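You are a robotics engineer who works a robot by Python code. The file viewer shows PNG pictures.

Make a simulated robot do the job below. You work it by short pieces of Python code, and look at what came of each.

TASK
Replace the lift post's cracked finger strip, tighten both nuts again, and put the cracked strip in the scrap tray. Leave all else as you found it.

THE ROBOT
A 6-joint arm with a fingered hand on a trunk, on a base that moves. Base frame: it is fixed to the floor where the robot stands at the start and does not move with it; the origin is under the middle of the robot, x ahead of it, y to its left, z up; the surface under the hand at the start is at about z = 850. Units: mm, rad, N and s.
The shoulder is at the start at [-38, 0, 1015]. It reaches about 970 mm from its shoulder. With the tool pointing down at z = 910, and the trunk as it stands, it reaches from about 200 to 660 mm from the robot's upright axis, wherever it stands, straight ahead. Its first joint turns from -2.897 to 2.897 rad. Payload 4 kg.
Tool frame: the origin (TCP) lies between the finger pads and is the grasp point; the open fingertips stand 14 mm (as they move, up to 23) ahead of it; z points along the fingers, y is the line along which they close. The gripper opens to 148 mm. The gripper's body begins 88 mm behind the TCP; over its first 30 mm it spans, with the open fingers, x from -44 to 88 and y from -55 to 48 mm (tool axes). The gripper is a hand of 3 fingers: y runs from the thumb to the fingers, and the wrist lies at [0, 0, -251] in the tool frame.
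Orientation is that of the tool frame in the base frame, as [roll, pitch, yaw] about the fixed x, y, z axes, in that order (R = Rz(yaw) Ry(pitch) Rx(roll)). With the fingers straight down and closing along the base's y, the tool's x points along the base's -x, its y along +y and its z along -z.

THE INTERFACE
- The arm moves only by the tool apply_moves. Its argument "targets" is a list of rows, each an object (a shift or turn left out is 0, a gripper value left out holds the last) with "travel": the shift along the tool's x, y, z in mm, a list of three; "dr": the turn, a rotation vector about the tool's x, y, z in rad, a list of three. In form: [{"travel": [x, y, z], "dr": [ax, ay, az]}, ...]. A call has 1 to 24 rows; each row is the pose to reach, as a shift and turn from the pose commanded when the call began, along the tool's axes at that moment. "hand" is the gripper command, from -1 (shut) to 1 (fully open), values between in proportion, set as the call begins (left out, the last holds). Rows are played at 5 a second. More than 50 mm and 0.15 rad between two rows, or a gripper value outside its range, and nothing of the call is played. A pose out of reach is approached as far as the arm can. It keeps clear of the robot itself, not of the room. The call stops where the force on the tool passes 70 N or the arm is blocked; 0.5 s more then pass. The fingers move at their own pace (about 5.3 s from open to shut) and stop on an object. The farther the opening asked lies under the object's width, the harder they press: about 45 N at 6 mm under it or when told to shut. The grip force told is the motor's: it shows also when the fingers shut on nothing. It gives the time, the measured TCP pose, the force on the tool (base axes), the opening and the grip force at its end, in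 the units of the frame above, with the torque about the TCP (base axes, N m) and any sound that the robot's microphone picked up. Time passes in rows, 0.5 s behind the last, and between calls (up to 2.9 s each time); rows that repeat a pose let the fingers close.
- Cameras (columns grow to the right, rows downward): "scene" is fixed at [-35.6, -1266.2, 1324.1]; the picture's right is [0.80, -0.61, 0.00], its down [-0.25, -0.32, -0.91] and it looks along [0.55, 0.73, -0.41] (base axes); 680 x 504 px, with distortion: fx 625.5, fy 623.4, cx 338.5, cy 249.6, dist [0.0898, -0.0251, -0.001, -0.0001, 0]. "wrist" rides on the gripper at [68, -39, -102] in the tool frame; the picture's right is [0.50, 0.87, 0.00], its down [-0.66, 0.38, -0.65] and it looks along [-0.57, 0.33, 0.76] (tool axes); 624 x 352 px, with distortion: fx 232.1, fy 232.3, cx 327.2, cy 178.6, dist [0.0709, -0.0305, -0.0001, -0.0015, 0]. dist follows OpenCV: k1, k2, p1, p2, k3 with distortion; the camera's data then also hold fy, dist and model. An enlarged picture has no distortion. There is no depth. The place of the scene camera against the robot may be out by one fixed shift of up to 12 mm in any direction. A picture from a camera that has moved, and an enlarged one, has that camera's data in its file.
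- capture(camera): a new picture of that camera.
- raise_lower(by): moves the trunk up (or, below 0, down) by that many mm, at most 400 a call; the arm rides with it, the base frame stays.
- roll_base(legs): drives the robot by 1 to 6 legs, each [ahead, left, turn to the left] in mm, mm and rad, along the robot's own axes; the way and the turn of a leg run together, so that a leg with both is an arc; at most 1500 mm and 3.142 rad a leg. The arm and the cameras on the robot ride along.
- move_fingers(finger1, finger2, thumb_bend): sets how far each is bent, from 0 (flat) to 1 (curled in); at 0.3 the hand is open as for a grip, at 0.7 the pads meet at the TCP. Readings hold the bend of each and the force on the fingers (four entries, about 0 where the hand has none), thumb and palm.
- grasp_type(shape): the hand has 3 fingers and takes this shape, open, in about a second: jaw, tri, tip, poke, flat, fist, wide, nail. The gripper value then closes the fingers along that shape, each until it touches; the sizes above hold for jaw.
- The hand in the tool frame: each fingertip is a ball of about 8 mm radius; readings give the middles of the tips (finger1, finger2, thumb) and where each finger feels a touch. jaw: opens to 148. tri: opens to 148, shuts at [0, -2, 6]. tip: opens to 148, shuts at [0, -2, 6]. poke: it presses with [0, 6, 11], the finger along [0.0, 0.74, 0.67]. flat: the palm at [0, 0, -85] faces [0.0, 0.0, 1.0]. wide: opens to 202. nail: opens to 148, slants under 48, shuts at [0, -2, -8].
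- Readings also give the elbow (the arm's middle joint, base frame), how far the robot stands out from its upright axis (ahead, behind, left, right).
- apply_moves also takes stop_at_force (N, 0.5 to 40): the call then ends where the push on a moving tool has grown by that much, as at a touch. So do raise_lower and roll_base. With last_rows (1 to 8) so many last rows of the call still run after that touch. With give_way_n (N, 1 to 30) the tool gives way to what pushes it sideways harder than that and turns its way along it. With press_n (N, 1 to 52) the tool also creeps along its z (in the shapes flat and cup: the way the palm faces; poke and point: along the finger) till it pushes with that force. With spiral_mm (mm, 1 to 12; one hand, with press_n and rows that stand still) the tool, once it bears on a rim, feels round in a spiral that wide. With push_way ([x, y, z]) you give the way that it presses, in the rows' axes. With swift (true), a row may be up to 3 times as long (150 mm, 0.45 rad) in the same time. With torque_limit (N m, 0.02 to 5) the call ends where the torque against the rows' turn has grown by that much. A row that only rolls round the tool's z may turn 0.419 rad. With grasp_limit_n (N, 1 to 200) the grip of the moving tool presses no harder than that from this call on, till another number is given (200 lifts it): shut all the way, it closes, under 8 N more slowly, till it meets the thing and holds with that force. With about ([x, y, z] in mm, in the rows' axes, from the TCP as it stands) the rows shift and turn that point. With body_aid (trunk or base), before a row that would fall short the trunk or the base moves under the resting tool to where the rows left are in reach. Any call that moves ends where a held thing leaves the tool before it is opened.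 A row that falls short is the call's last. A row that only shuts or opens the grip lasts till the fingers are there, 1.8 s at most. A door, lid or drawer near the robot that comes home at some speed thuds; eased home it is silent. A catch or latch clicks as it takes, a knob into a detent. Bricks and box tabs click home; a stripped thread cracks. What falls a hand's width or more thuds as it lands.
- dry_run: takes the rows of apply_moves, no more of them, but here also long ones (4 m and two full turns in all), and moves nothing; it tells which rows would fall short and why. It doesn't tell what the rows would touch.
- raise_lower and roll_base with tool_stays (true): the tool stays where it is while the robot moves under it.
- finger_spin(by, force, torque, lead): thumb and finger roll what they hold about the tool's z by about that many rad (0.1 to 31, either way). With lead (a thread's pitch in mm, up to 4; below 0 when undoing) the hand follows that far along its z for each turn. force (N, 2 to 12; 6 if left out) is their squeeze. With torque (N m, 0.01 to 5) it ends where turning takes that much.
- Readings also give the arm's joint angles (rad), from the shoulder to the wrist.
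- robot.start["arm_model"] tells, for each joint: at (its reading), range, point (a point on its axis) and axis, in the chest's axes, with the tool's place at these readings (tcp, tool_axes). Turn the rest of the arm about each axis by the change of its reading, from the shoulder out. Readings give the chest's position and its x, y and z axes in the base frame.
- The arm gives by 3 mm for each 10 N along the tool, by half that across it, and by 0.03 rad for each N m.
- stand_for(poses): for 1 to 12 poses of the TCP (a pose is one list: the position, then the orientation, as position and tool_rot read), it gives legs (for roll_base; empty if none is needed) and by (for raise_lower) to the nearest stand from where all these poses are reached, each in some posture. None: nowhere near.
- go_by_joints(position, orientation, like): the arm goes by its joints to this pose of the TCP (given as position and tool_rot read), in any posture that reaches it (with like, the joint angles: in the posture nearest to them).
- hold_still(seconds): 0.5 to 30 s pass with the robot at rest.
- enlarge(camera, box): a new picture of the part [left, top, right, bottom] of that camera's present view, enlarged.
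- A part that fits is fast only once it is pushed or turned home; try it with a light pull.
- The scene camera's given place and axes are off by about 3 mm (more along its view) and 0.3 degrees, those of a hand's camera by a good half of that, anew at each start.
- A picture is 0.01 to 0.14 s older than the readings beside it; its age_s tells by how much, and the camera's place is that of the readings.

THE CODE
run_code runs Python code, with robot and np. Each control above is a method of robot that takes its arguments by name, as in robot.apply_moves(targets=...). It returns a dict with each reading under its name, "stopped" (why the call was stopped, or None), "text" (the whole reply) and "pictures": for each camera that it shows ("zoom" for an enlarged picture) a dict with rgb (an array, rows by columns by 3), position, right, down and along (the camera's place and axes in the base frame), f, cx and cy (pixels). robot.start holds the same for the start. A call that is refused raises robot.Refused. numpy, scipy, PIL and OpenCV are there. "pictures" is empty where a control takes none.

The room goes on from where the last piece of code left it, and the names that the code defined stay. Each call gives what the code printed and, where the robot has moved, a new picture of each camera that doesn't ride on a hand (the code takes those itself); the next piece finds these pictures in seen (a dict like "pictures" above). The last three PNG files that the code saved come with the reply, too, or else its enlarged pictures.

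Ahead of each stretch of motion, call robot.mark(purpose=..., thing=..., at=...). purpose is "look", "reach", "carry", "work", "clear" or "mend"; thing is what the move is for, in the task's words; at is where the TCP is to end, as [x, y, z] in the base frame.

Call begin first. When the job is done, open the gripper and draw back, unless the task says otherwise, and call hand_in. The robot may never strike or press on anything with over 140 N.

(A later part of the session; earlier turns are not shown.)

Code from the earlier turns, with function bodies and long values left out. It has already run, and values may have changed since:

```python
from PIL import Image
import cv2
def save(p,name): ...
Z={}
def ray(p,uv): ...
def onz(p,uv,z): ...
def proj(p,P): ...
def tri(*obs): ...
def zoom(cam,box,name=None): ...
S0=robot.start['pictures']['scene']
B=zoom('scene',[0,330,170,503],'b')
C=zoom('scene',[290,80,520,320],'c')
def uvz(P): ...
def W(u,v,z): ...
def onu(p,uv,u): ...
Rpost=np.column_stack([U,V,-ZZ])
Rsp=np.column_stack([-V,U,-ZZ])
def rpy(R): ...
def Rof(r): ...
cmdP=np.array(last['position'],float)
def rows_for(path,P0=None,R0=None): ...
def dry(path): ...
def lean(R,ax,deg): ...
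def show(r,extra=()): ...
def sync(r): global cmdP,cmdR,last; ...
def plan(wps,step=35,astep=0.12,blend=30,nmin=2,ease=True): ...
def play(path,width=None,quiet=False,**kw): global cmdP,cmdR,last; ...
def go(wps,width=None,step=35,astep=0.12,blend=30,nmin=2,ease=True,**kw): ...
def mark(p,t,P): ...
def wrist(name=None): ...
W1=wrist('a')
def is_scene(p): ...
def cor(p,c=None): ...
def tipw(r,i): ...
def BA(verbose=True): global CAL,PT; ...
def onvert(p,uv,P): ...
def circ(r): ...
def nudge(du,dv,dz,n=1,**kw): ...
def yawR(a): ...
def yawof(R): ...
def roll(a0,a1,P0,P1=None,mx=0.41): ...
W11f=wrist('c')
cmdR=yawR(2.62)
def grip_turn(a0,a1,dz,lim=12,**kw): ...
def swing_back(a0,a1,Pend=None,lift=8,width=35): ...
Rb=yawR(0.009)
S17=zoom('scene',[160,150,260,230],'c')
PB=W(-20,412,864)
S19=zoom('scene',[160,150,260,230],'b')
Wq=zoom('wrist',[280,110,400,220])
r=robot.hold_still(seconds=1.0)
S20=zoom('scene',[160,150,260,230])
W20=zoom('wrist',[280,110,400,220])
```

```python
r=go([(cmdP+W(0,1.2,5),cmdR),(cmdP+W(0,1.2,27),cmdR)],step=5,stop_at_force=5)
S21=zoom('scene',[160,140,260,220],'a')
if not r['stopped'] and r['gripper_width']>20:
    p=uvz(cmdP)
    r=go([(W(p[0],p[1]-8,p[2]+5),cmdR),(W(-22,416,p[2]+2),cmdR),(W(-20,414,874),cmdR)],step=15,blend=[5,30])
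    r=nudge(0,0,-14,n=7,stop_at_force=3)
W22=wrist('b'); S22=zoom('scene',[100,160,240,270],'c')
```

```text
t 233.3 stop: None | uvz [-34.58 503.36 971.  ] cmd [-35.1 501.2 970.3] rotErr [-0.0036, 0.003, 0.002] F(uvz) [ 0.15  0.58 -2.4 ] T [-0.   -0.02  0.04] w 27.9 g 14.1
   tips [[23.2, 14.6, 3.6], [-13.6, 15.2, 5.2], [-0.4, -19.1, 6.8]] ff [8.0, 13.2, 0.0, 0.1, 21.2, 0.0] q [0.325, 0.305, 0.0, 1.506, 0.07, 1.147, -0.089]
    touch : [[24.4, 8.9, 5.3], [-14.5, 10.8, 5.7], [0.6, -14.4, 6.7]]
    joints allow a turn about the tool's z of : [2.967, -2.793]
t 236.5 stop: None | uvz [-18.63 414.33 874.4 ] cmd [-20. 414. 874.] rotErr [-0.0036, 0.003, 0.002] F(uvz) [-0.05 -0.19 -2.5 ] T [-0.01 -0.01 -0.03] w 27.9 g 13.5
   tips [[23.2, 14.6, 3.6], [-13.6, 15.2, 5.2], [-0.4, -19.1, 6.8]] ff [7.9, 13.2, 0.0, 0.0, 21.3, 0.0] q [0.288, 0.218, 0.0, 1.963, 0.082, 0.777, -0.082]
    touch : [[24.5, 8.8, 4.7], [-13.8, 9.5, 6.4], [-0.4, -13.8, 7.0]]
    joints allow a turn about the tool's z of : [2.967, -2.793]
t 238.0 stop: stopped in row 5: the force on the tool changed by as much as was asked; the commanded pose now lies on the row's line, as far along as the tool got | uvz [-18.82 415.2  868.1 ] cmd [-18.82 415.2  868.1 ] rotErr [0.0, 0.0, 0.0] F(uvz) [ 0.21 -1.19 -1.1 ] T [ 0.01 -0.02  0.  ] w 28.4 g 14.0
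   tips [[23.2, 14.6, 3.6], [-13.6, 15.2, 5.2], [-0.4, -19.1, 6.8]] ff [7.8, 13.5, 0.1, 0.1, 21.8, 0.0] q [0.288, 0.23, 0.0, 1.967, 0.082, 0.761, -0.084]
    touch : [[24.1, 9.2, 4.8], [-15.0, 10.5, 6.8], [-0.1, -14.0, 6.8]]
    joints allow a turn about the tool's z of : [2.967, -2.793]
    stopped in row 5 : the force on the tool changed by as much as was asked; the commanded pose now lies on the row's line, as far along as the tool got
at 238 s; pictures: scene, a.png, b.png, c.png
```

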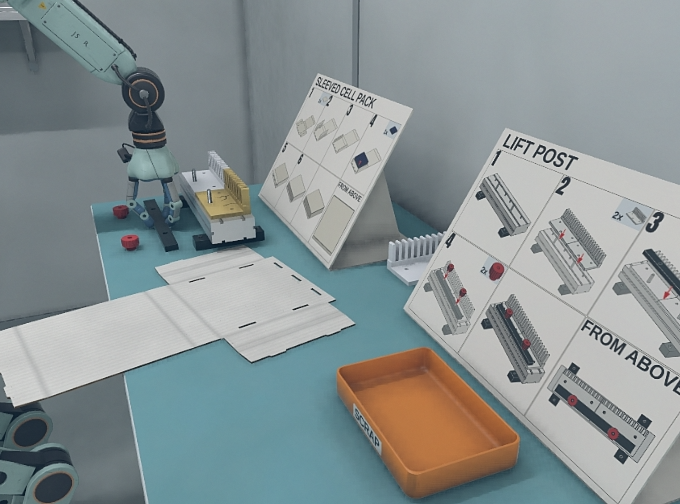

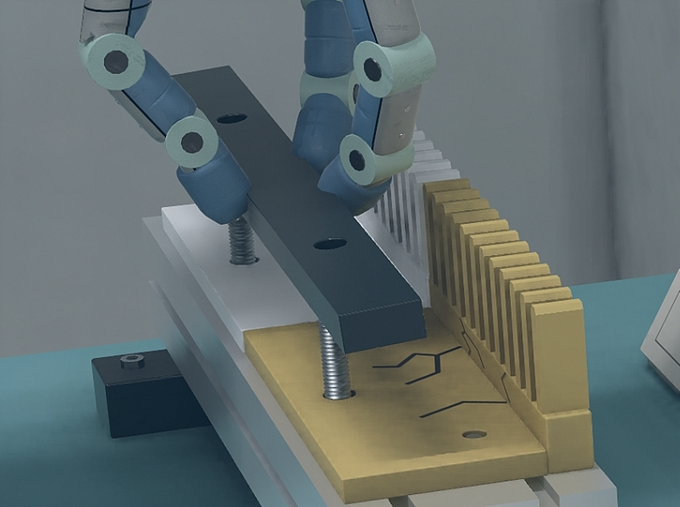

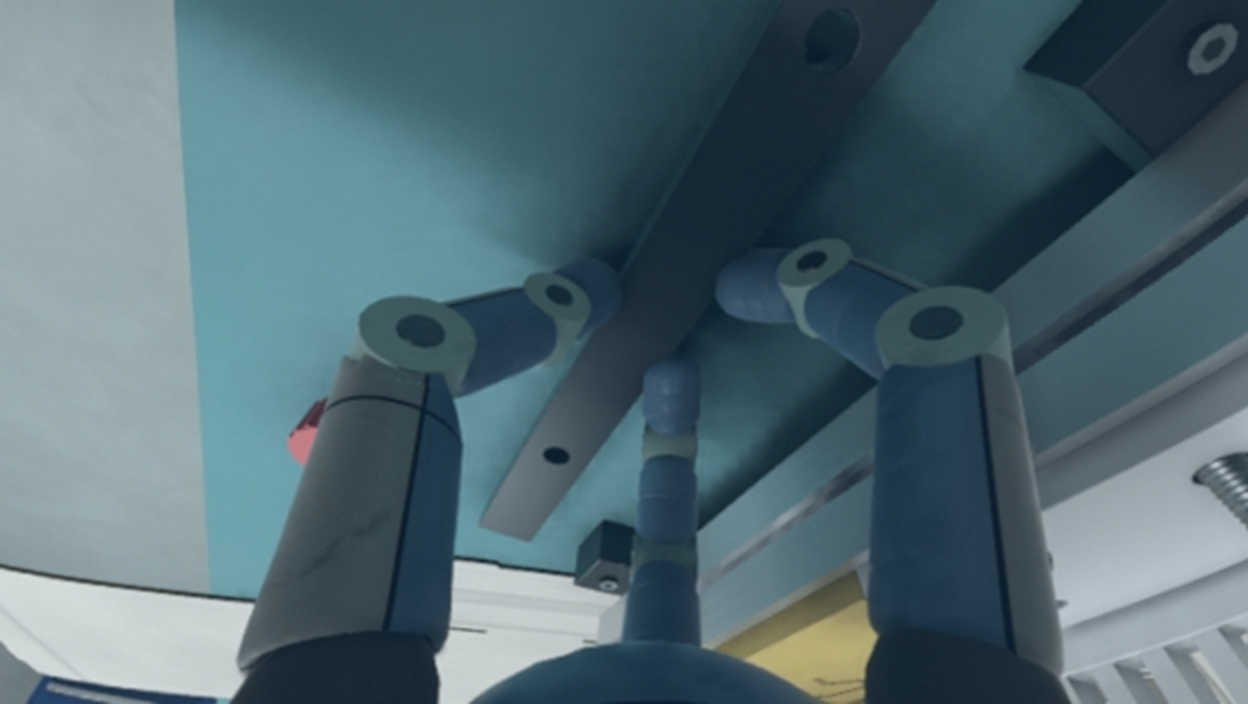

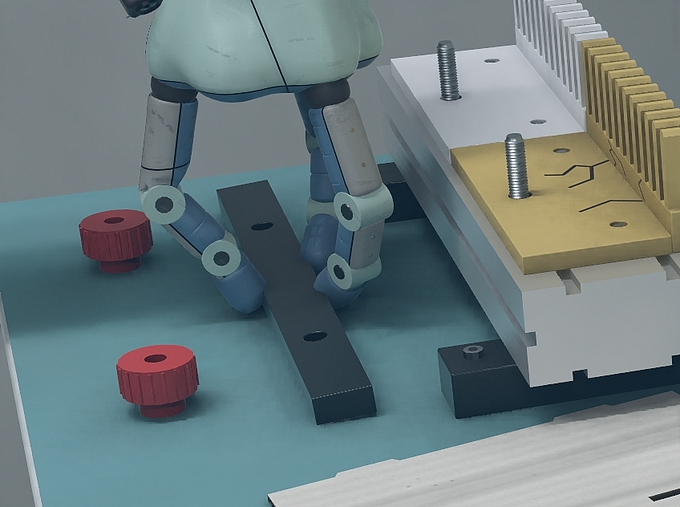

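```python
mark('clear','clamp bar',cmdP+[0,0,80])
r=play([(cmdP+[0,0,-1],cmdR)]*4,width=60); rPB=r
W23=wrist('c'); W23a=zoom('wrist',[360,0,470,70]); W23b=zoom('wrist',[230,205,330,280])
GS=W(-105.3,550,953)
mark('reach','cracked strip',GS)
p=uvz(cmdP)
r=go([(W(p[0],p[1],965),cmdR),(W(-65,480,1005),Rb),(GS+W(0,0,52),Rb),(GS+W(0,0,24),Rb)],step=28,blend=[35,35,20])
W24=wrist('a')
im=cv2.resize(W11f['rgb'],None,fx=4,fy=4,interpolation=cv2.INTER_CUBIC)
cp=np.array(robot.start['chest position']); ca=np.array(robot.start['chest axes'])
for h in range(-400,1,50):
    P=cp+30*ca[0]+h*ca[2]; q=proj(cor(W11f),P)*4+1.5
    cv2.circle(im,tuple(int(x) for x in q),4,(255,0,0),-1); cv2.putText(im,str(int(P[2])),(int(q[0])+8,int(q[1])),0,0.5,(255,255,0))
for rad,z,col in [(80,850,(0,255,0)),(150,780,(255,128,0))]:
    for a in np.linspace(0,6.28,60):
        q=proj(cor(W11f),np.array([-69-(850-z)*.19+rad*np.cos(a),rad*np.sin(a),z]))*4+1.5; cv2.circle(im,tuple(int(x) for x in q),1,col,-1)
Image.fromarray(im[800:1408,1300:2000]).save('b.png')
```

```text
t 239.3 stop: None | uvz [-18.85 414.28 866.2 ] cmd [-18.82 415.2  867.1 ] rotErr [-0.002, 0.0, -0.0] F(uvz) [-0.19  0.05 -0.3 ] T [-0.05  0.   -0.04] w 62.9 g 0.0
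   tips [[35.9, 21.2, 6.5], [-33.5, 20.0, 5.8], [1.6, -37.6, 5.6]] ff [0.0, 0.0, 0.1, 0.1, 0.0, 0.0] q [0.288, 0.234, 0.0, 1.967, 0.084, 0.756, -0.086]
    mean force : [0.76, -0.13, 0.5]
    joints allow a turn about the tool's z of : [2.967, -2.793]
t 242.2 stop: None | uvz [-105.76  547.37  975.3 ] cmd [-105.3  550.   977. ] rotErr [0.0046, -0.005, 0.001] F(uvz) [-0.53 -0.07  0.6 ] T [ 0.01 -0.01 -0.02] w 61.0 g 0.1
   tips [[33.1, 18.8, 5.4], [-33.2, 19.5, 5.9], [1.6, -37.6, 5.6]] ff [0.1, 0.0, 0.0, 0.1, 0.1, 0.0] q [0.445, 0.461, 0.0, 1.244, 0.082, 1.269, -0.202]
    joints allow a turn about the tool's z of : [3.142, -2.793]
at 242 s; pictures: scene, c.png, a.png, b.png
```

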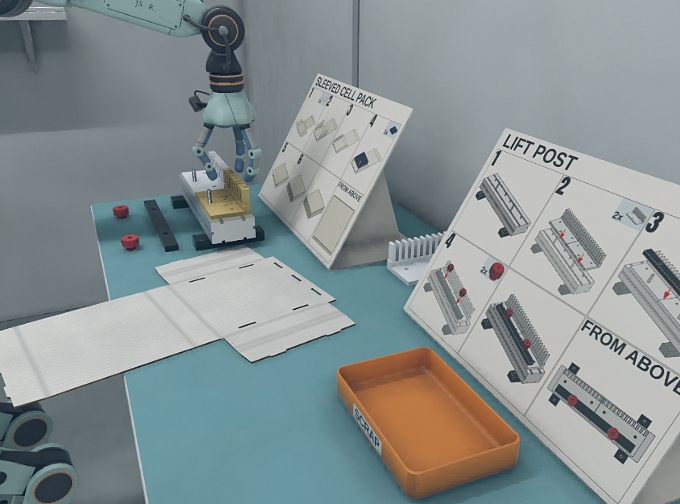

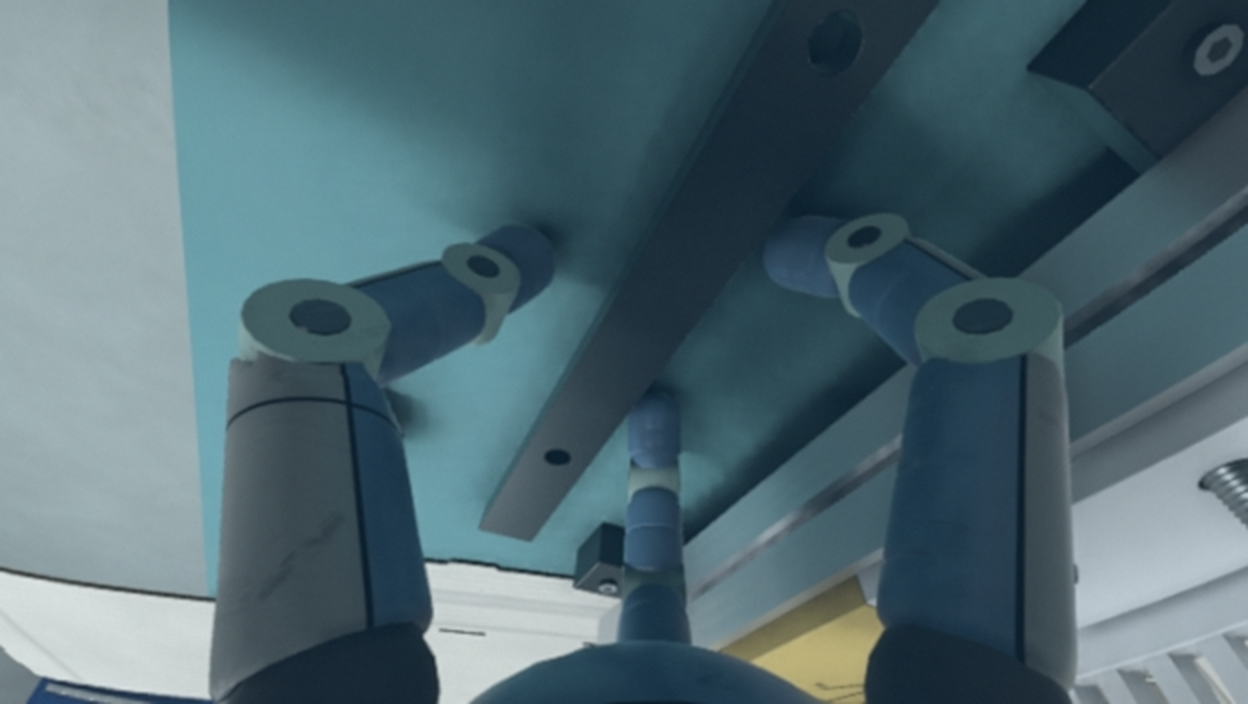

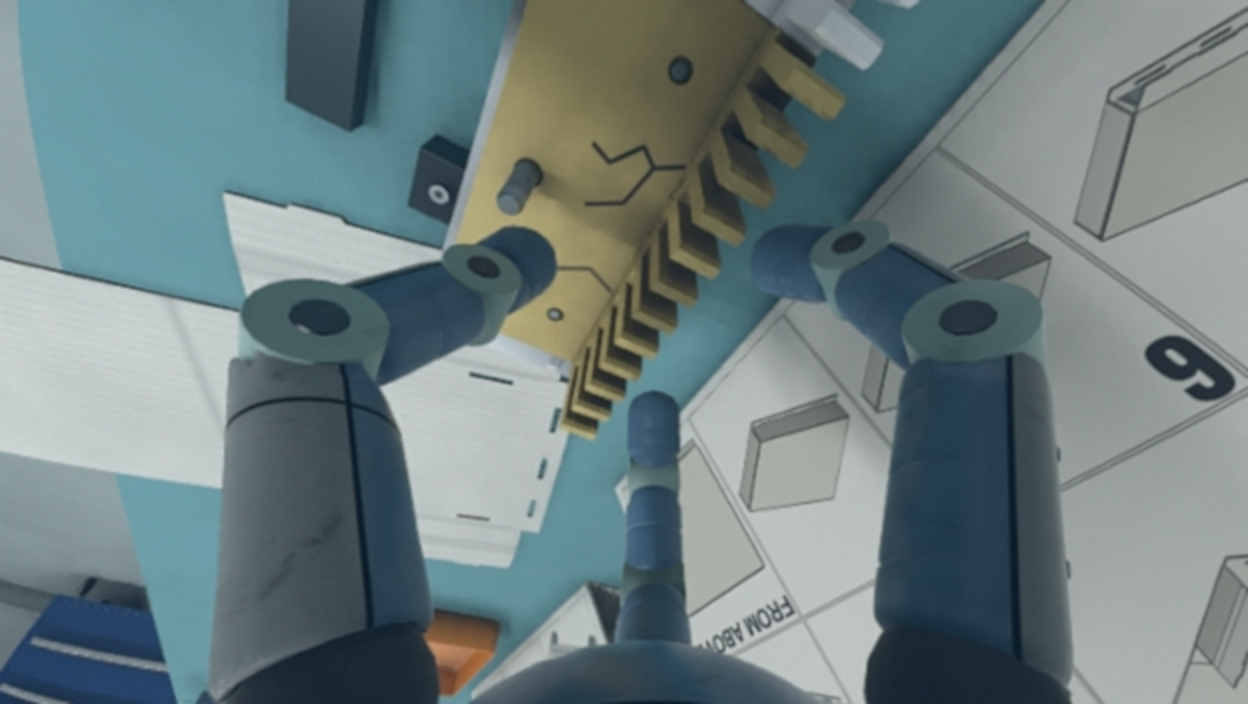

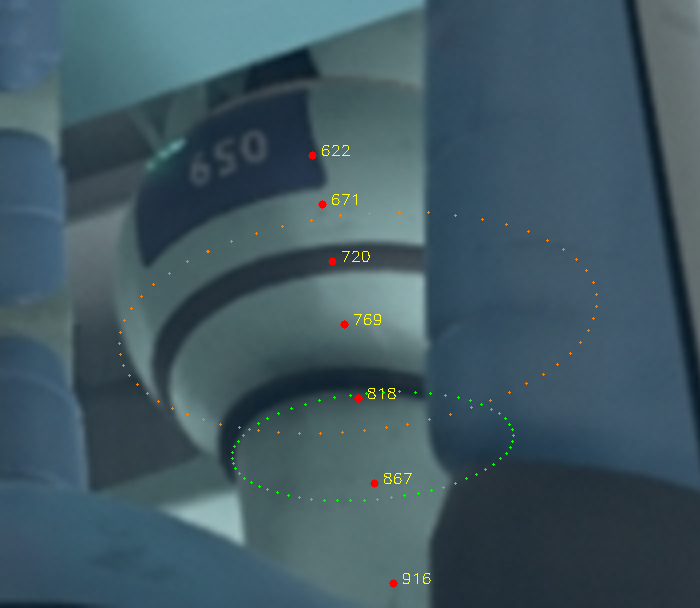

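```python
r24=r; W24a=zoom('wrist',[200,20,400,170])
sync(r)
r=go([(W(-105.3,549.7,949),Rb)],step=10,width=54)
r=play([(cmdP,cmdR)]*5,width=0,grasp_limit_n=14)
print([uvz(tipw(r,i)) for i in range(3)]); r25=r
W25=wrist('a'); S25=zoom('scene',[170,150,270,230],'b')
print('blue',[uvz(onz(cor(W24),(x/2,y/2),z)) for x,y,z in [(55,602,0),(90,590,0),(180,610,0)]])
print('stand',[uvz(onz(cor(C),uv,850)) for uv in [(182,400),(303,383),(215,353),(328,320),(338,480)]])
print('spare',[uvz(onz(cor(Z['b']),uv,850)) for uv in [(269,449),(133,340),(156,357),(318,440)]])
```

```text
t 243.4 stop: None | uvz [-103.73  551.29  949.  ] cmd [-105.3  549.7  949. ] rotErr [-0.0004, 0.005, 0.002] F(uvz) [ 0.48 -0.12 -0.3 ] T [0.   0.02 0.03] w 54.3 g 0.1
   tips [[29.9, 16.2, 5.6], [-30.1, 18.4, 5.9], [-0.3, -35.2, 6.3]] ff [0.1, 0.1, 0.0, 0.1, 0.0, 0.0] q [0.442, 0.485, 0.0, 1.276, 0.093, 1.208, -0.208]
    joints allow a turn about the tool's z of : [3.142, -2.793]
t 246.2 stop: None | uvz [-104.07  551.58  949.  ] cmd [-105.3  549.7  949. ] rotErr [-0.0004, 0.005, 0.002] F(uvz) [-0.87  0.22  0.3 ] T [ 0.03 -0.04  0.04] w 21.0 g 12.9
   tips [[11.0, 10.2, 2.4], [-12.0, 10.4, 3.2], [-0.5, -13.1, 5.2]] ff [7.5, 6.8, 0.0, 0.1, 12.4, 0.0] q [0.442, 0.487, 0.0, 1.274, 0.091, 1.208, -0.209]
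    mean force : [0.06, -0.4, 0.07]
    touch : [[9.4, 4.8, 2.2], [-10.0, 5.9, 2.9], [2.0, -8.2, 5.2]]
    joints allow a turn about the tool's z of : [3.142, -2.793]
[array([-93.17, 561.9 , 946.66]), array([-116.17,  561.85,  945.74]), array([-104.4 ,  538.48,  943.79])]
blue [array([-3939.65, -1014.77,     0.  ]), array([-3627.34,  -799.98,     0.  ]), array([-3664.99,  -403.75,     0.  ])]
stand [array([-334.11,  648.32,  850.  ]), array([-343.62,  754.51,  850.  ]), array([-257.47,  712.01,  850.  ]), array([-228.68,  840.71,  850.  ]), array([-501.56,  700.8 ,  850.  ])]
spare [array([-441.44,  743.44,  850.  ]), array([-369.43,  741.21,  850.  ]), array([-381.4 ,  742.03,  850.  ]), array([-441.96,  757.74,  850.  ])]
at 246 s; pictures: scene, a.png, b.png
```

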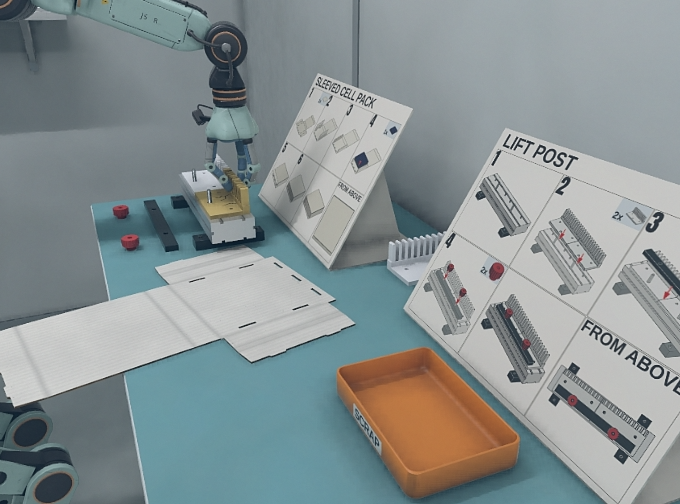

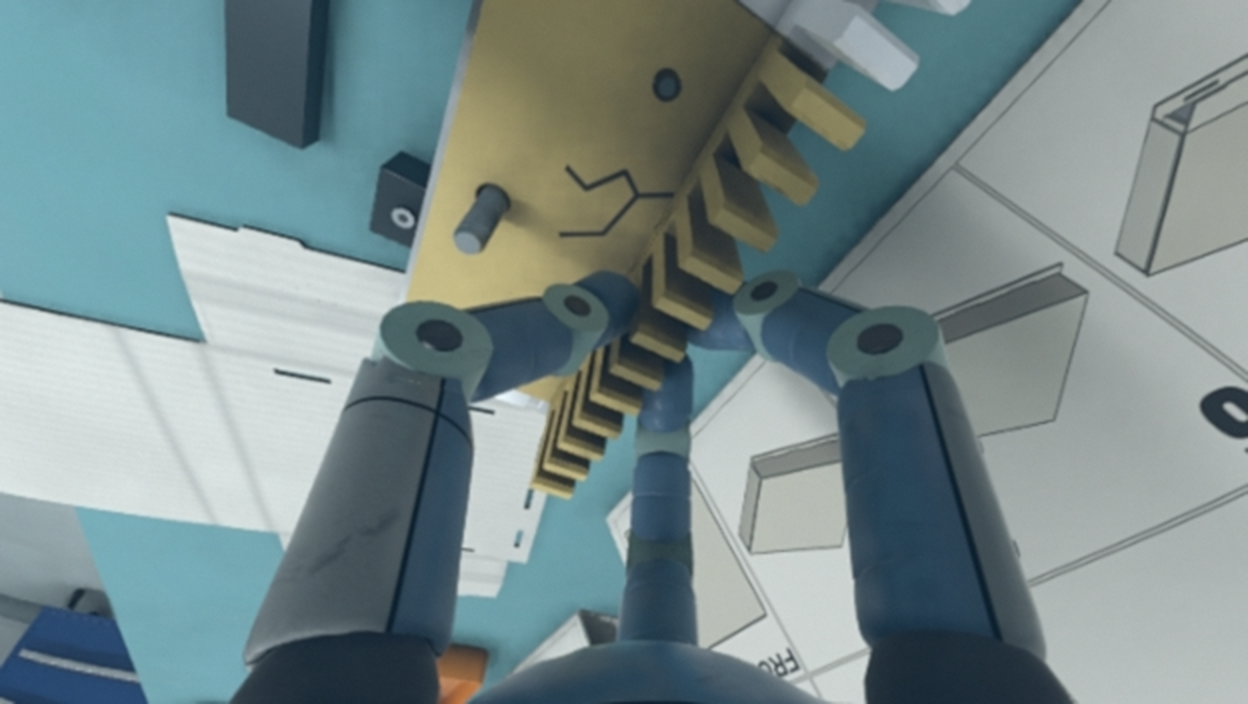

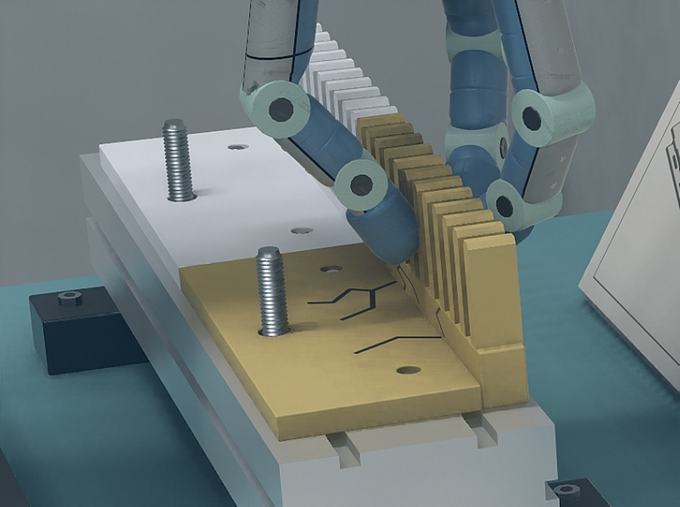

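```python
TR=np.mean([onz(cor(S0),uv,882) for uv in [(337,371),(428,346),(521,437),(411,474)]],axis=0); print(uvz(TR))
mark('carry','cracked strip',TR)
r=nudge(0,0,14,n=5,stop_at_force=8)
W26=wrist('a'); S26=zoom('scene',[170,150,270,230],'b'); T0=zoom('scene',[320,335,540,503],'c')
```

```text
[-745.96  586.22  882.  ]
t 247.7 stop: None | uvz [-104.66  550.49  962.8 ] cmd [-105.3  549.7  963. ] rotErr [-0.0016, 0.005, 0.002] F(uvz) [-0.46 -1.02 -1.5 ] T [-0.01  0.01 -0.02] w 20.5 g 13.8
   tips [[11.6, 8.6, 1.3], [-12.8, 8.9, 1.9], [-0.7, -13.8, 6.4]] ff [8.1, 7.0, 0.1, 0.0, 15.7, 0.0] q [0.445, 0.475, 0.0, 1.257, 0.091, 1.239, -0.209]
    touch : [[9.3, 4.5, 2.8], [-9.8, 4.2, 2.9], [0.5, -9.1, 5.3]]
    joints allow a turn about the tool's z of : [3.142, -2.793]
at 248 s; pictures: scene, a.png, b.png, c.png
```

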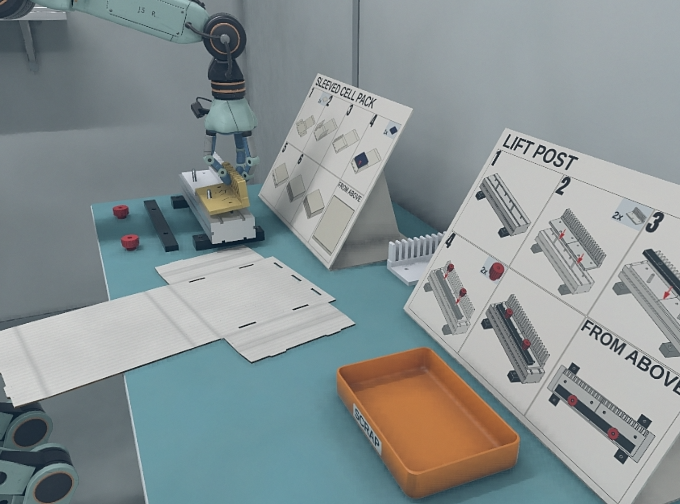

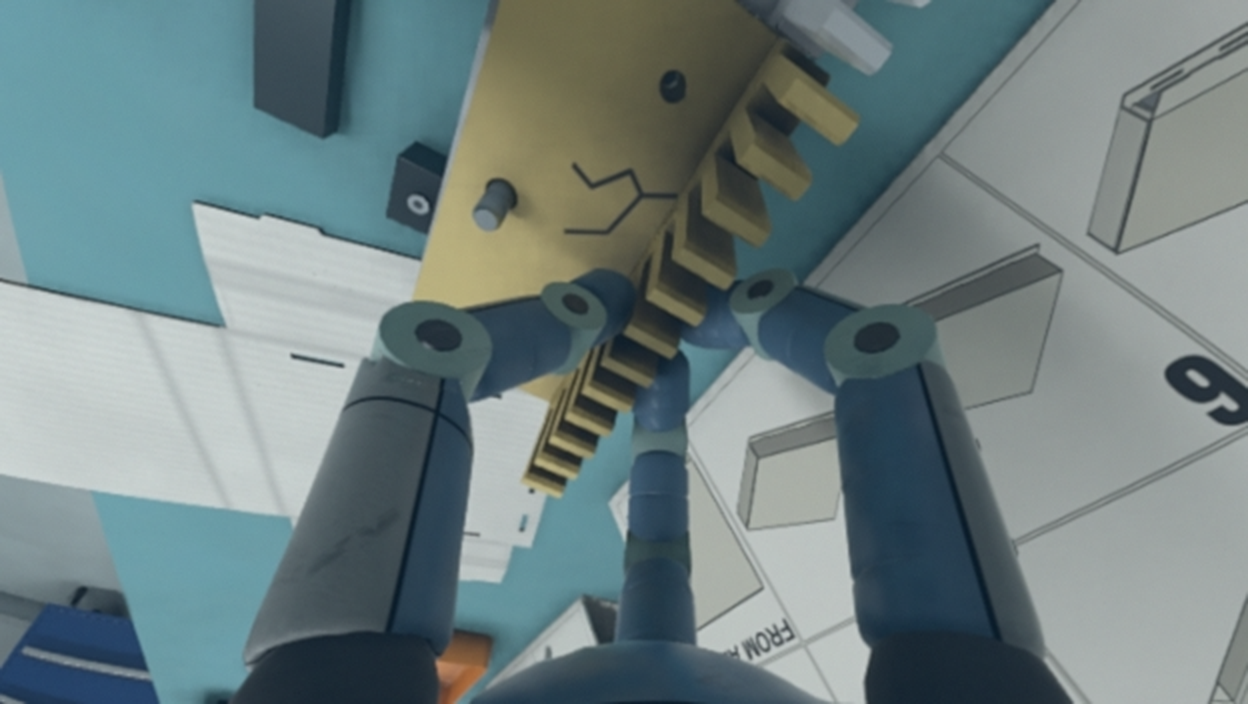

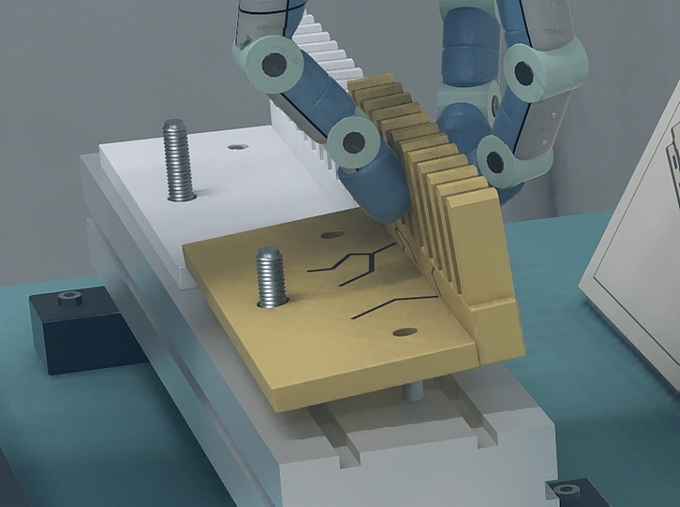

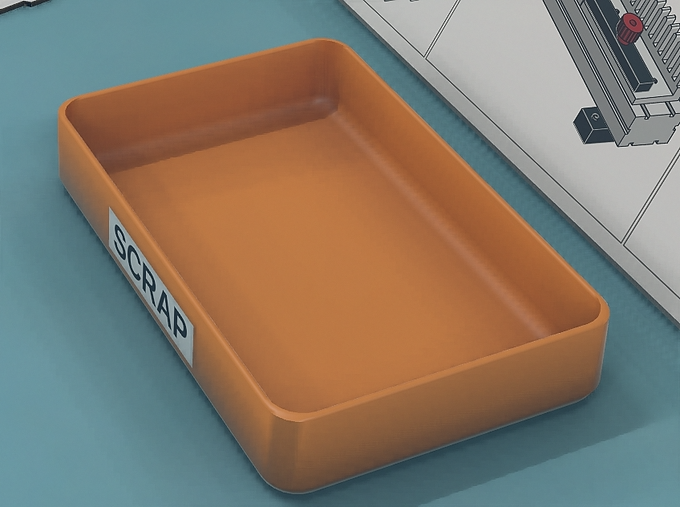

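```python
r=go([(cmdP+W(0,-1,44),cmdR)],step=5,stop_at_force=6)
W27=wrist('a'); S27=zoom('scene',[160,130,280,230],'b')
print('tip',[uvz(onz(cor(B),uv,851)) for uv in [(73,226),(50,195),(0,65),(380,128)]])
print('w11',[uvz(onz(cor(W11f),(x/2,y/2),851)) for x,y in [(1200,446),(1240,437),(1150,305),(1119,188),(948,275)]])
print('w1',[uvz(onz(cor(W1),(x/2,y/2),851)) for x,y in [(58,515),(0,440),(0,383),(205,417),(210,538)]])
print('tray rim',[uvz(onz(cor(T0),uv,880)) for uv in [(52,100),(337,35),(618,315),(285,425)]], 'base',[uvz(onz(cor(T0),uv,850)) for uv in [(58,178),(285,498),(606,394)]])
print(r['robot x, y, heading'],r['stands out'])
```

```text
t 250.5 stop: None | uvz [-105.68  549.31 1008.7 ] cmd [-105.3  548.7 1007. ] rotErr [-0.0016, 0.006, 0.002] F(uvz) [ 0.17  0.68 -2.2 ] T [-0.03 -0.    0.01] w 20.1 g 14.2
   tips [[11.2, 7.6, 2.3], [-12.3, 9.0, 3.0], [-0.7, -13.8, 6.4]] ff [10.9, 6.6, 0.0, 0.0, 16.7, 0.1] q [0.454, 0.449, 0.0, 1.171, 0.091, 1.349, -0.208]
    touch : [[9.1, 3.6, 3.5], [-10.8, 3.1, 3.0], [1.3, -9.8, 5.3]]
    joints allow a turn about the tool's z of : [3.142, -2.793]
tip [array([-532.82,  170.93,  851.  ]), array([-507.09,  161.81,  851.  ]), array([-392.09,  137.51,  851.  ]), array([-511.34,  290.9 ,  851.  ])]
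w11 [array([-342.57,  129.5 ,  851.  ]), array([-366.91,  126.27,  851.  ]), array([-303.39,  294.63,  851.  ]), array([-286.71,  380.79,  851.  ]), array([-212.37,  371.71,  851.  ])]
w1 [array([-542.97,  164.89,  851.  ]), array([-427.36,  142.88,  851.  ]), array([-341.81,  161.86,  851.  ]), array([-308.21,  293.82,  851.  ]), array([-518.19,  292.73,  851.  ])]
tray rim [array([-646.32,  524.01,  880.  ]), array([-649.98,  653.5 ,  880.  ]), array([-838.33,  651.  ,  880.  ]), array([-838.26,  521.78,  880.  ])] base [array([-657.05,  522.07,  850.  ]), array([-839.3 ,  522.91,  850.  ]), array([-842.17,  647.36,  850.  ])]
[-1.4, 1.6, -0.003] [559.0, 314.0, 363.0, 299.0]
at 251 s; pictures: scene, a.png, b.png
```

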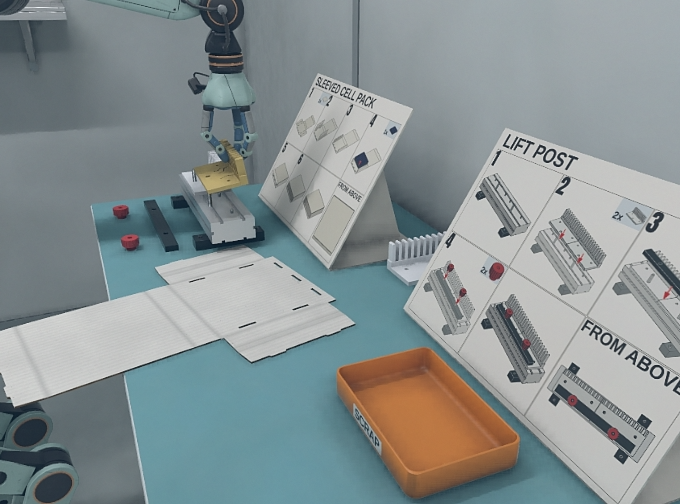

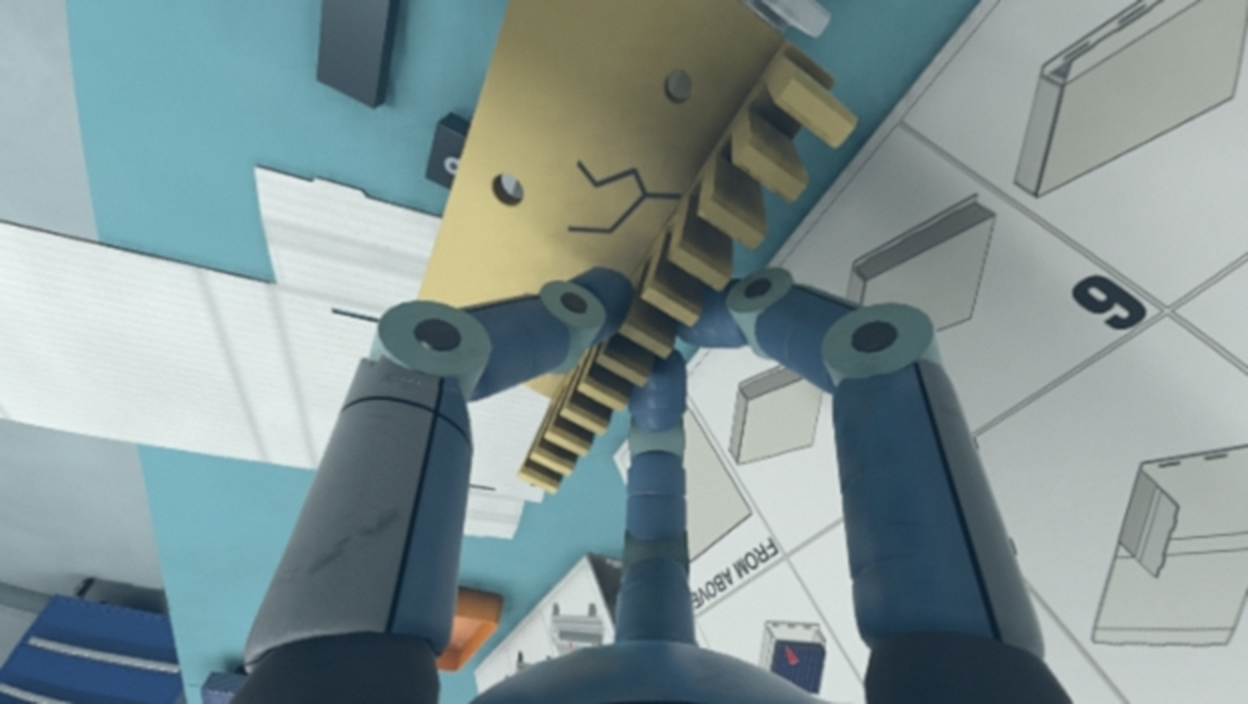

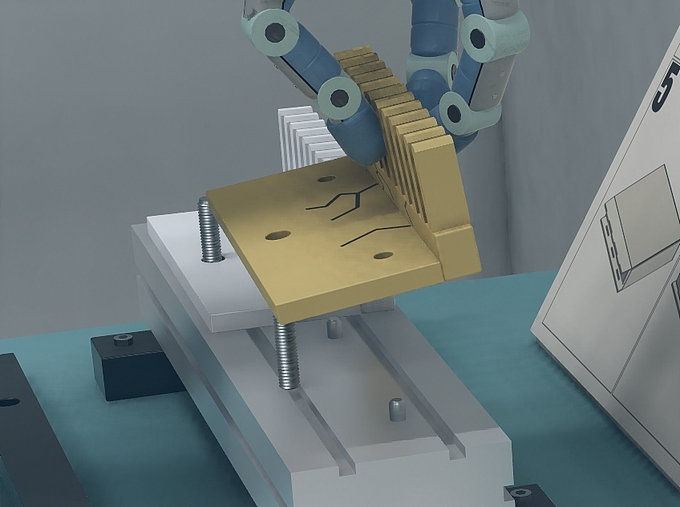

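```python
d=W(-480,92,0)
r=robot.roll_base(legs=[[float(d[0]),float(d[1]),0.0]]); sync(r); show(r); print(r['robot x, y, heading'],r['chest position'],r['stands out'])
W28=wrist('a'); S28=zoom('scene',[160,140,280,260],'b'); r28=r
q=proj(cor(S0),cmdP); S28b=zoom('scene',[q[0]-80,q[1]-60,q[0]+80,q[1]+60],'c')
```

```text
t 255.2 stop: None | uvz [-577.32  642.14 1007.7 ] cmd [-577.32  642.14 1007.7 ] rotErr [0.0, 0.0, 0.0] F(uvz) [-0.07  0.12 -1.8 ] T [-0.01 -0.02 -0.03] w 19.6 g 13.9
   tips [[11.2, 7.4, 3.1], [-12.3, 9.0, 3.0], [-0.7, -13.8, 6.4]] ff [11.5, 6.8, 0.0, 0.1, 17.7, 0.1] q [0.454, 0.447, 0.0, 1.173, 0.091, 1.349, -0.208]
    touch : [[10.2, 4.1, 3.1], [-11.9, 4.6, 4.2], [0.4, -10.5, 4.5]]
[-24.5, -485.0, 0.002] [-94.3, -482.5, 1020.9] [559.0, 314.0, 364.0, 298.0]
at 255 s; pictures: scene, a.png, b.png, c.png
```

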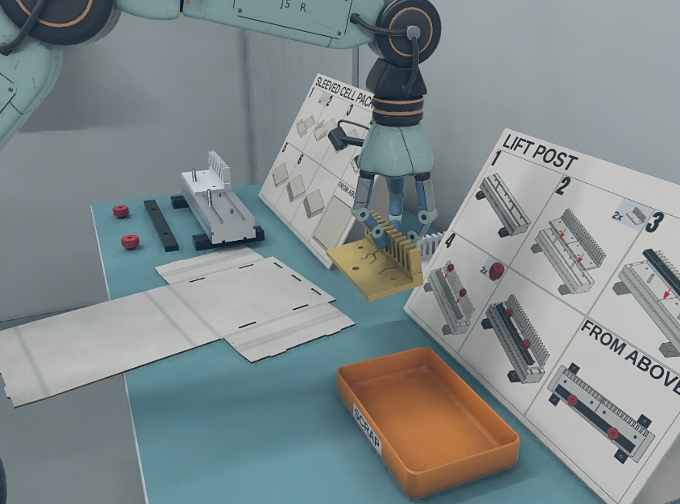

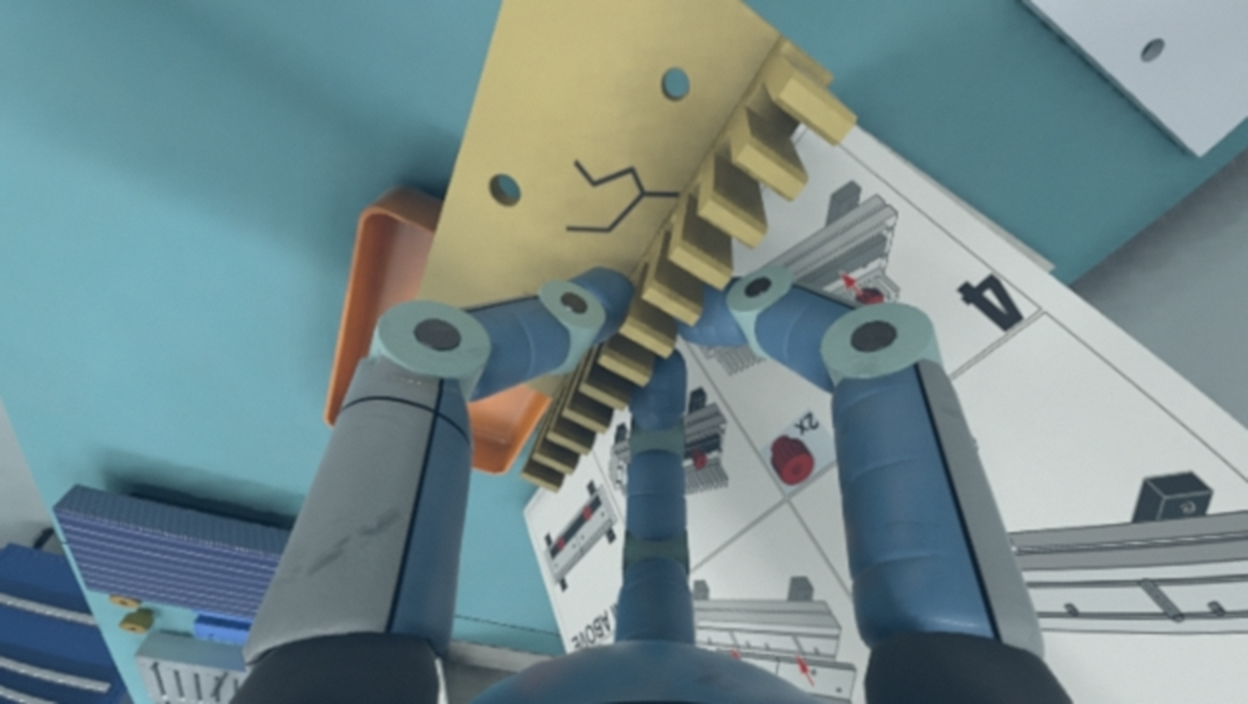

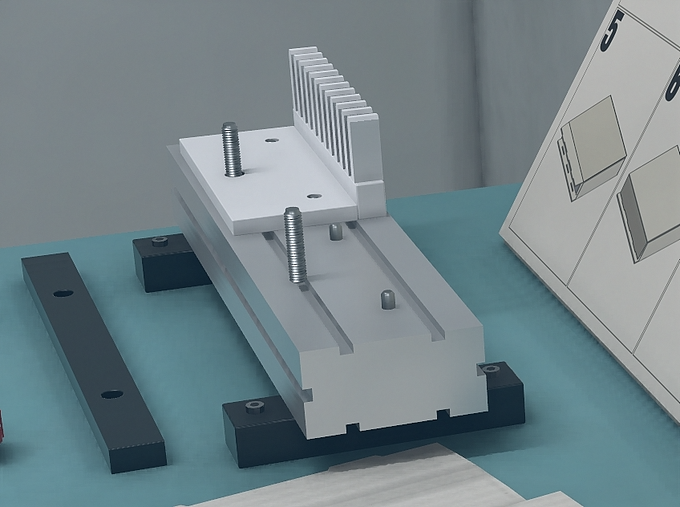

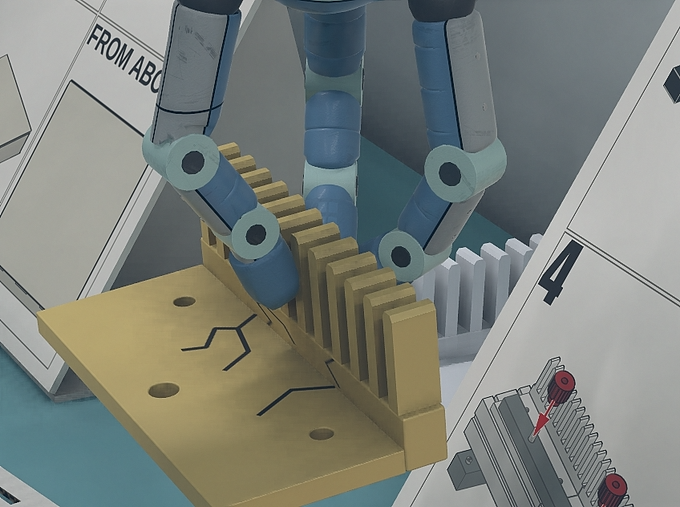

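```python
B2=zoom('scene',[0,330,170,503],'a')
def w2(p,x,y): return (cor(p),(x/2-.25,y/2-.25))
print('spare far corner',uvz(onz(*w2(W28,1201,156),857)),'far hole',uvz(onz(*w2(W28,1153,49),857)))
print('near hole scene',uvz(onz(cor(Z['b']),(255,342),857)), uvz(onz(cor(Z['b']),(269,424),857)))
print('tray',[uvz(onz(*w2(W28,x,y),880)) for x,y in [(362,205),(322,420),(505,478)]])
Hs=[tri(w2(W28,505,189),(cor(S28b),(164,390))),tri(w2(W28,675.5,83.5),(cor(S28b),(184,301.5)))]
for P,e in Hs: print(uvz(P),e,cmdR.T@(P-cmdP))
print(np.linalg.norm(Hs[0][0]-Hs[1][0]))
print(proj(cor(S28b),tipw(r28,2)))
Rt=lean(Rpost,[1,0,0],0)
for a in (8,-8): print(a,uvz(lean(Rpost,[1,0,0],a)[:,1]))
print(dry([(W(-744,618,900),lean(Rpost,[1,0,0],8))]))
```

```text
spare far corner [-442.12  891.02  857.  ] far hole [-428.74  818.77  857.  ]
near hole scene [-396.35  764.05  857.  ] [-440.83  743.39  857.  ]
tray [array([-662.8 ,  524.72,  880.  ]), array([-844.41,  522.12,  880.  ]), array([-853.36,  655.88,  880.  ])]
[-574.88  588.08  970.4 ] [3.29, 3.29] [  1.73 -54.14  37.23]
[-525.99  617.9   975.43] [3.3, 3.3] [ 50.92 -24.75  32.53]
57.49103803440593
[299.39 279.75]
8 [ 0.    0.99 -0.14]
-8 [0.   0.99 0.14]
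every row is in reach
fingertips at the last pose, as now bent (base frame): [[427.0, -864.0, 896.0], [423.0, -887.0, 896.0], [403.0, -870.0, 896.0]]
at 255 s; pictures: scene, a.png
```

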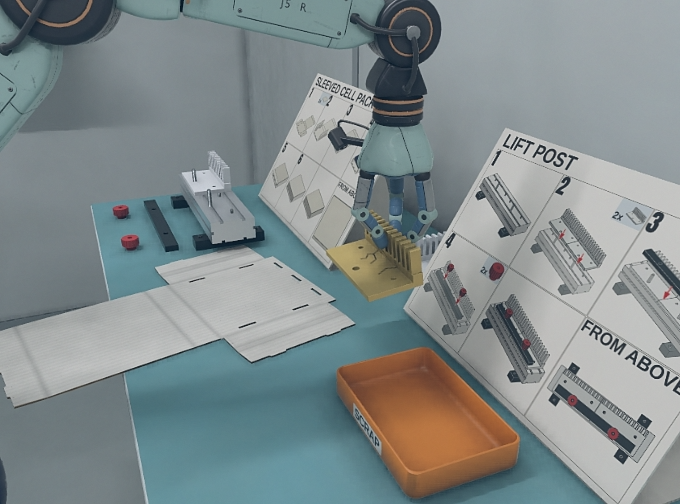

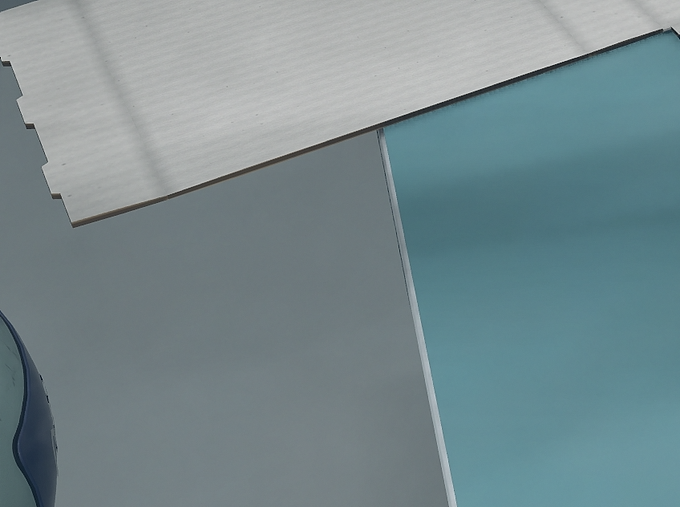

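```python
Rt=lean(Rpost,[1,0,0],8)
mark('carry','cracked strip',W(-747,623,890))
r=go([(W(-747,623,990),Rt),(W(-747,623,901),Rt)],step=22,blend=[55])
r=nudge(0,0,-18,n=7,stop_at_force=3)
W29=wrist('a'); S29=zoom('scene',[320,320,540,503],'b')
```

```text
t 258.4 stop: None | uvz [-746.8   624.58  900.3 ] cmd [-747.  623.  901.] rotErr [0.002, -0.003, 0.0004] F(uvz) [ 0.05 -0.22 -1.6 ] T [-0.03 -0.01  0.  ] w 19.5 g 13.8
   tips [[11.6, 7.5, 2.0], [-13.3, 9.0, 3.2], [-0.7, -13.8, 6.4]] ff [11.8, 6.5, 0.0, 0.0, 17.4, 0.0] q [0.695, 0.756, 0.0, 0.972, 0.061, 1.395, -0.457]
    touch : [[10.0, 3.6, 3.2], [-11.6, 3.9, 4.6], [0.7, -9.7, 4.4]]
    joints allow a turn about the tool's z of : [3.316, -2.443]
t 260.0 stop: stopped in row 6: the force on the tool changed by as much as was asked; the commanded pose now lies on the row's line, as far along as the tool got | uvz [-747.14  624.46  891.9 ] cmd [-747.14  624.46  891.9 ] rotErr [0.0, 0.0, 0.0] F(uvz) [ 0.51 -1.26 -1.3 ] T [-0.02 -0.05 -0.02] w 19.5 g 14.4
   tips [[11.1, 7.4, 2.3], [-11.7, 9.6, 3.1], [-0.7, -13.8, 6.4]] ff [11.7, 7.1, 0.0, 0.0, 18.0, 0.0] q [0.695, 0.759, 0.0, 0.986, 0.061, 1.374, -0.459]
    touch : [[8.7, 3.9, 3.7], [-12.0, 4.5, 4.9], [1.5, -9.9, 5.6]]
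    joints allow a turn about the tool's z of : [3.316, -2.443]
    stopped in row 6 : the force on the tool changed by as much as was asked; the commanded pose now lies on the row's line, as far along as the tool got
at 260 s; pictures: scene, a.png, b.png
```

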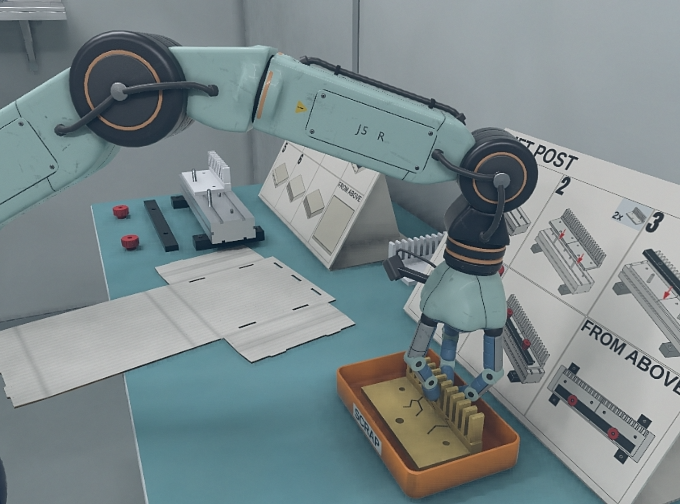

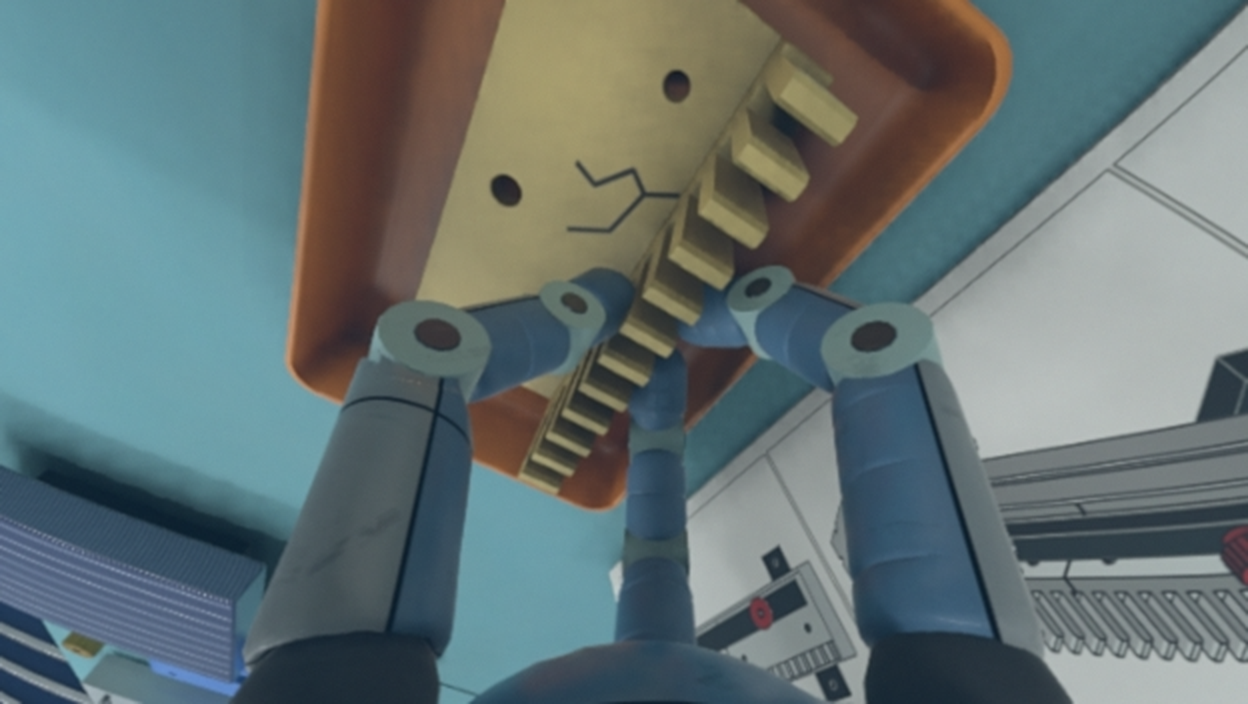

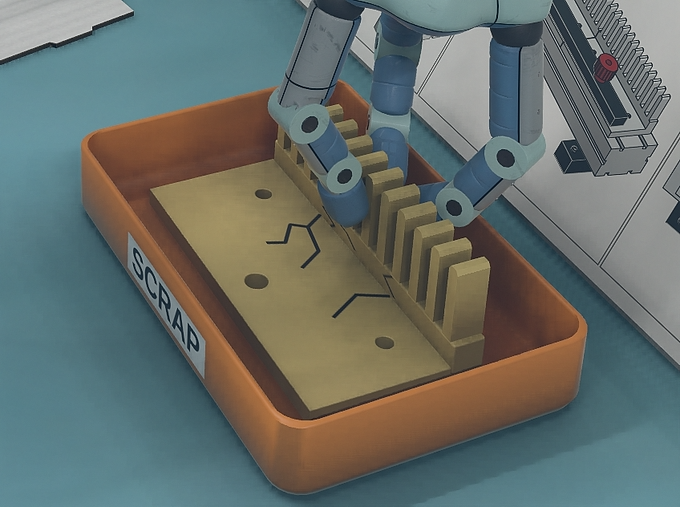

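```python
mark('clear','cracked strip',cmdP+[0,0,70])
r=play([(cmdP+[0,0,-1.5],cmdR)]*3,width=56)
for a in [10,15,20,25,30]:
    R=lean(Rsp,[0,1,0],-a)
    print(a,dry([(W(-745,620,960),cmdR),(W(-450,600,980),R),(W(-410,770,950),R),(W(-378,820,925),R),(W(-378,820,886),R),(W(-378,830,886),R),(W(-378,845,886),R),(W(-378,860,886),R)]).split('\n')[0][:150])
S30=zoom('scene',[380,110,600,400],'a')
```

```text
t 261.1 stop: None | uvz [-747.51  624.66  890.5 ] cmd [-747.14  624.46  890.4 ] rotErr [0.002, -0.0, -0.0] F(uvz) [ 0.75 -0.29  0.4 ] T [ 0.   -0.03 -0.02] w 59.3 g 0.0
   tips [[33.5, 19.0, 5.7], [-31.1, 18.0, 5.1], [-0.2, -37.2, 5.5]] ff [0.0, 0.1, 0.0, 0.0, 0.1, 0.0] q [0.695, 0.763, 0.0, 0.988, 0.061, 1.37, -0.459]
    mean force : [-0.1, -0.06, 0.85]
    joints allow a turn about the tool's z of : [3.316, -2.443]
10 would fall short: row 4, 5, 6, 7, 8 (row 4: the arm is stretched; short by 26.0 mm and 0.0 rad; no clear posture reaches the last pose from here; it d
15 would fall short: row 7, 8 (row 7: the arm is stretched; short by 17.0 mm and 0.0 rad; the last pose is in reach with the trunk moved by 150.0 mm; wit
20 would fall short: row 8 (row 8: the arm is stretched; short by 9.0 mm and 0.0 rad; the last pose is in reach with the trunk moved by 50.0 mm; with bod
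25 every row is in reach
30 every row is in reach
at 261 s; pictures: scene, a.png
```

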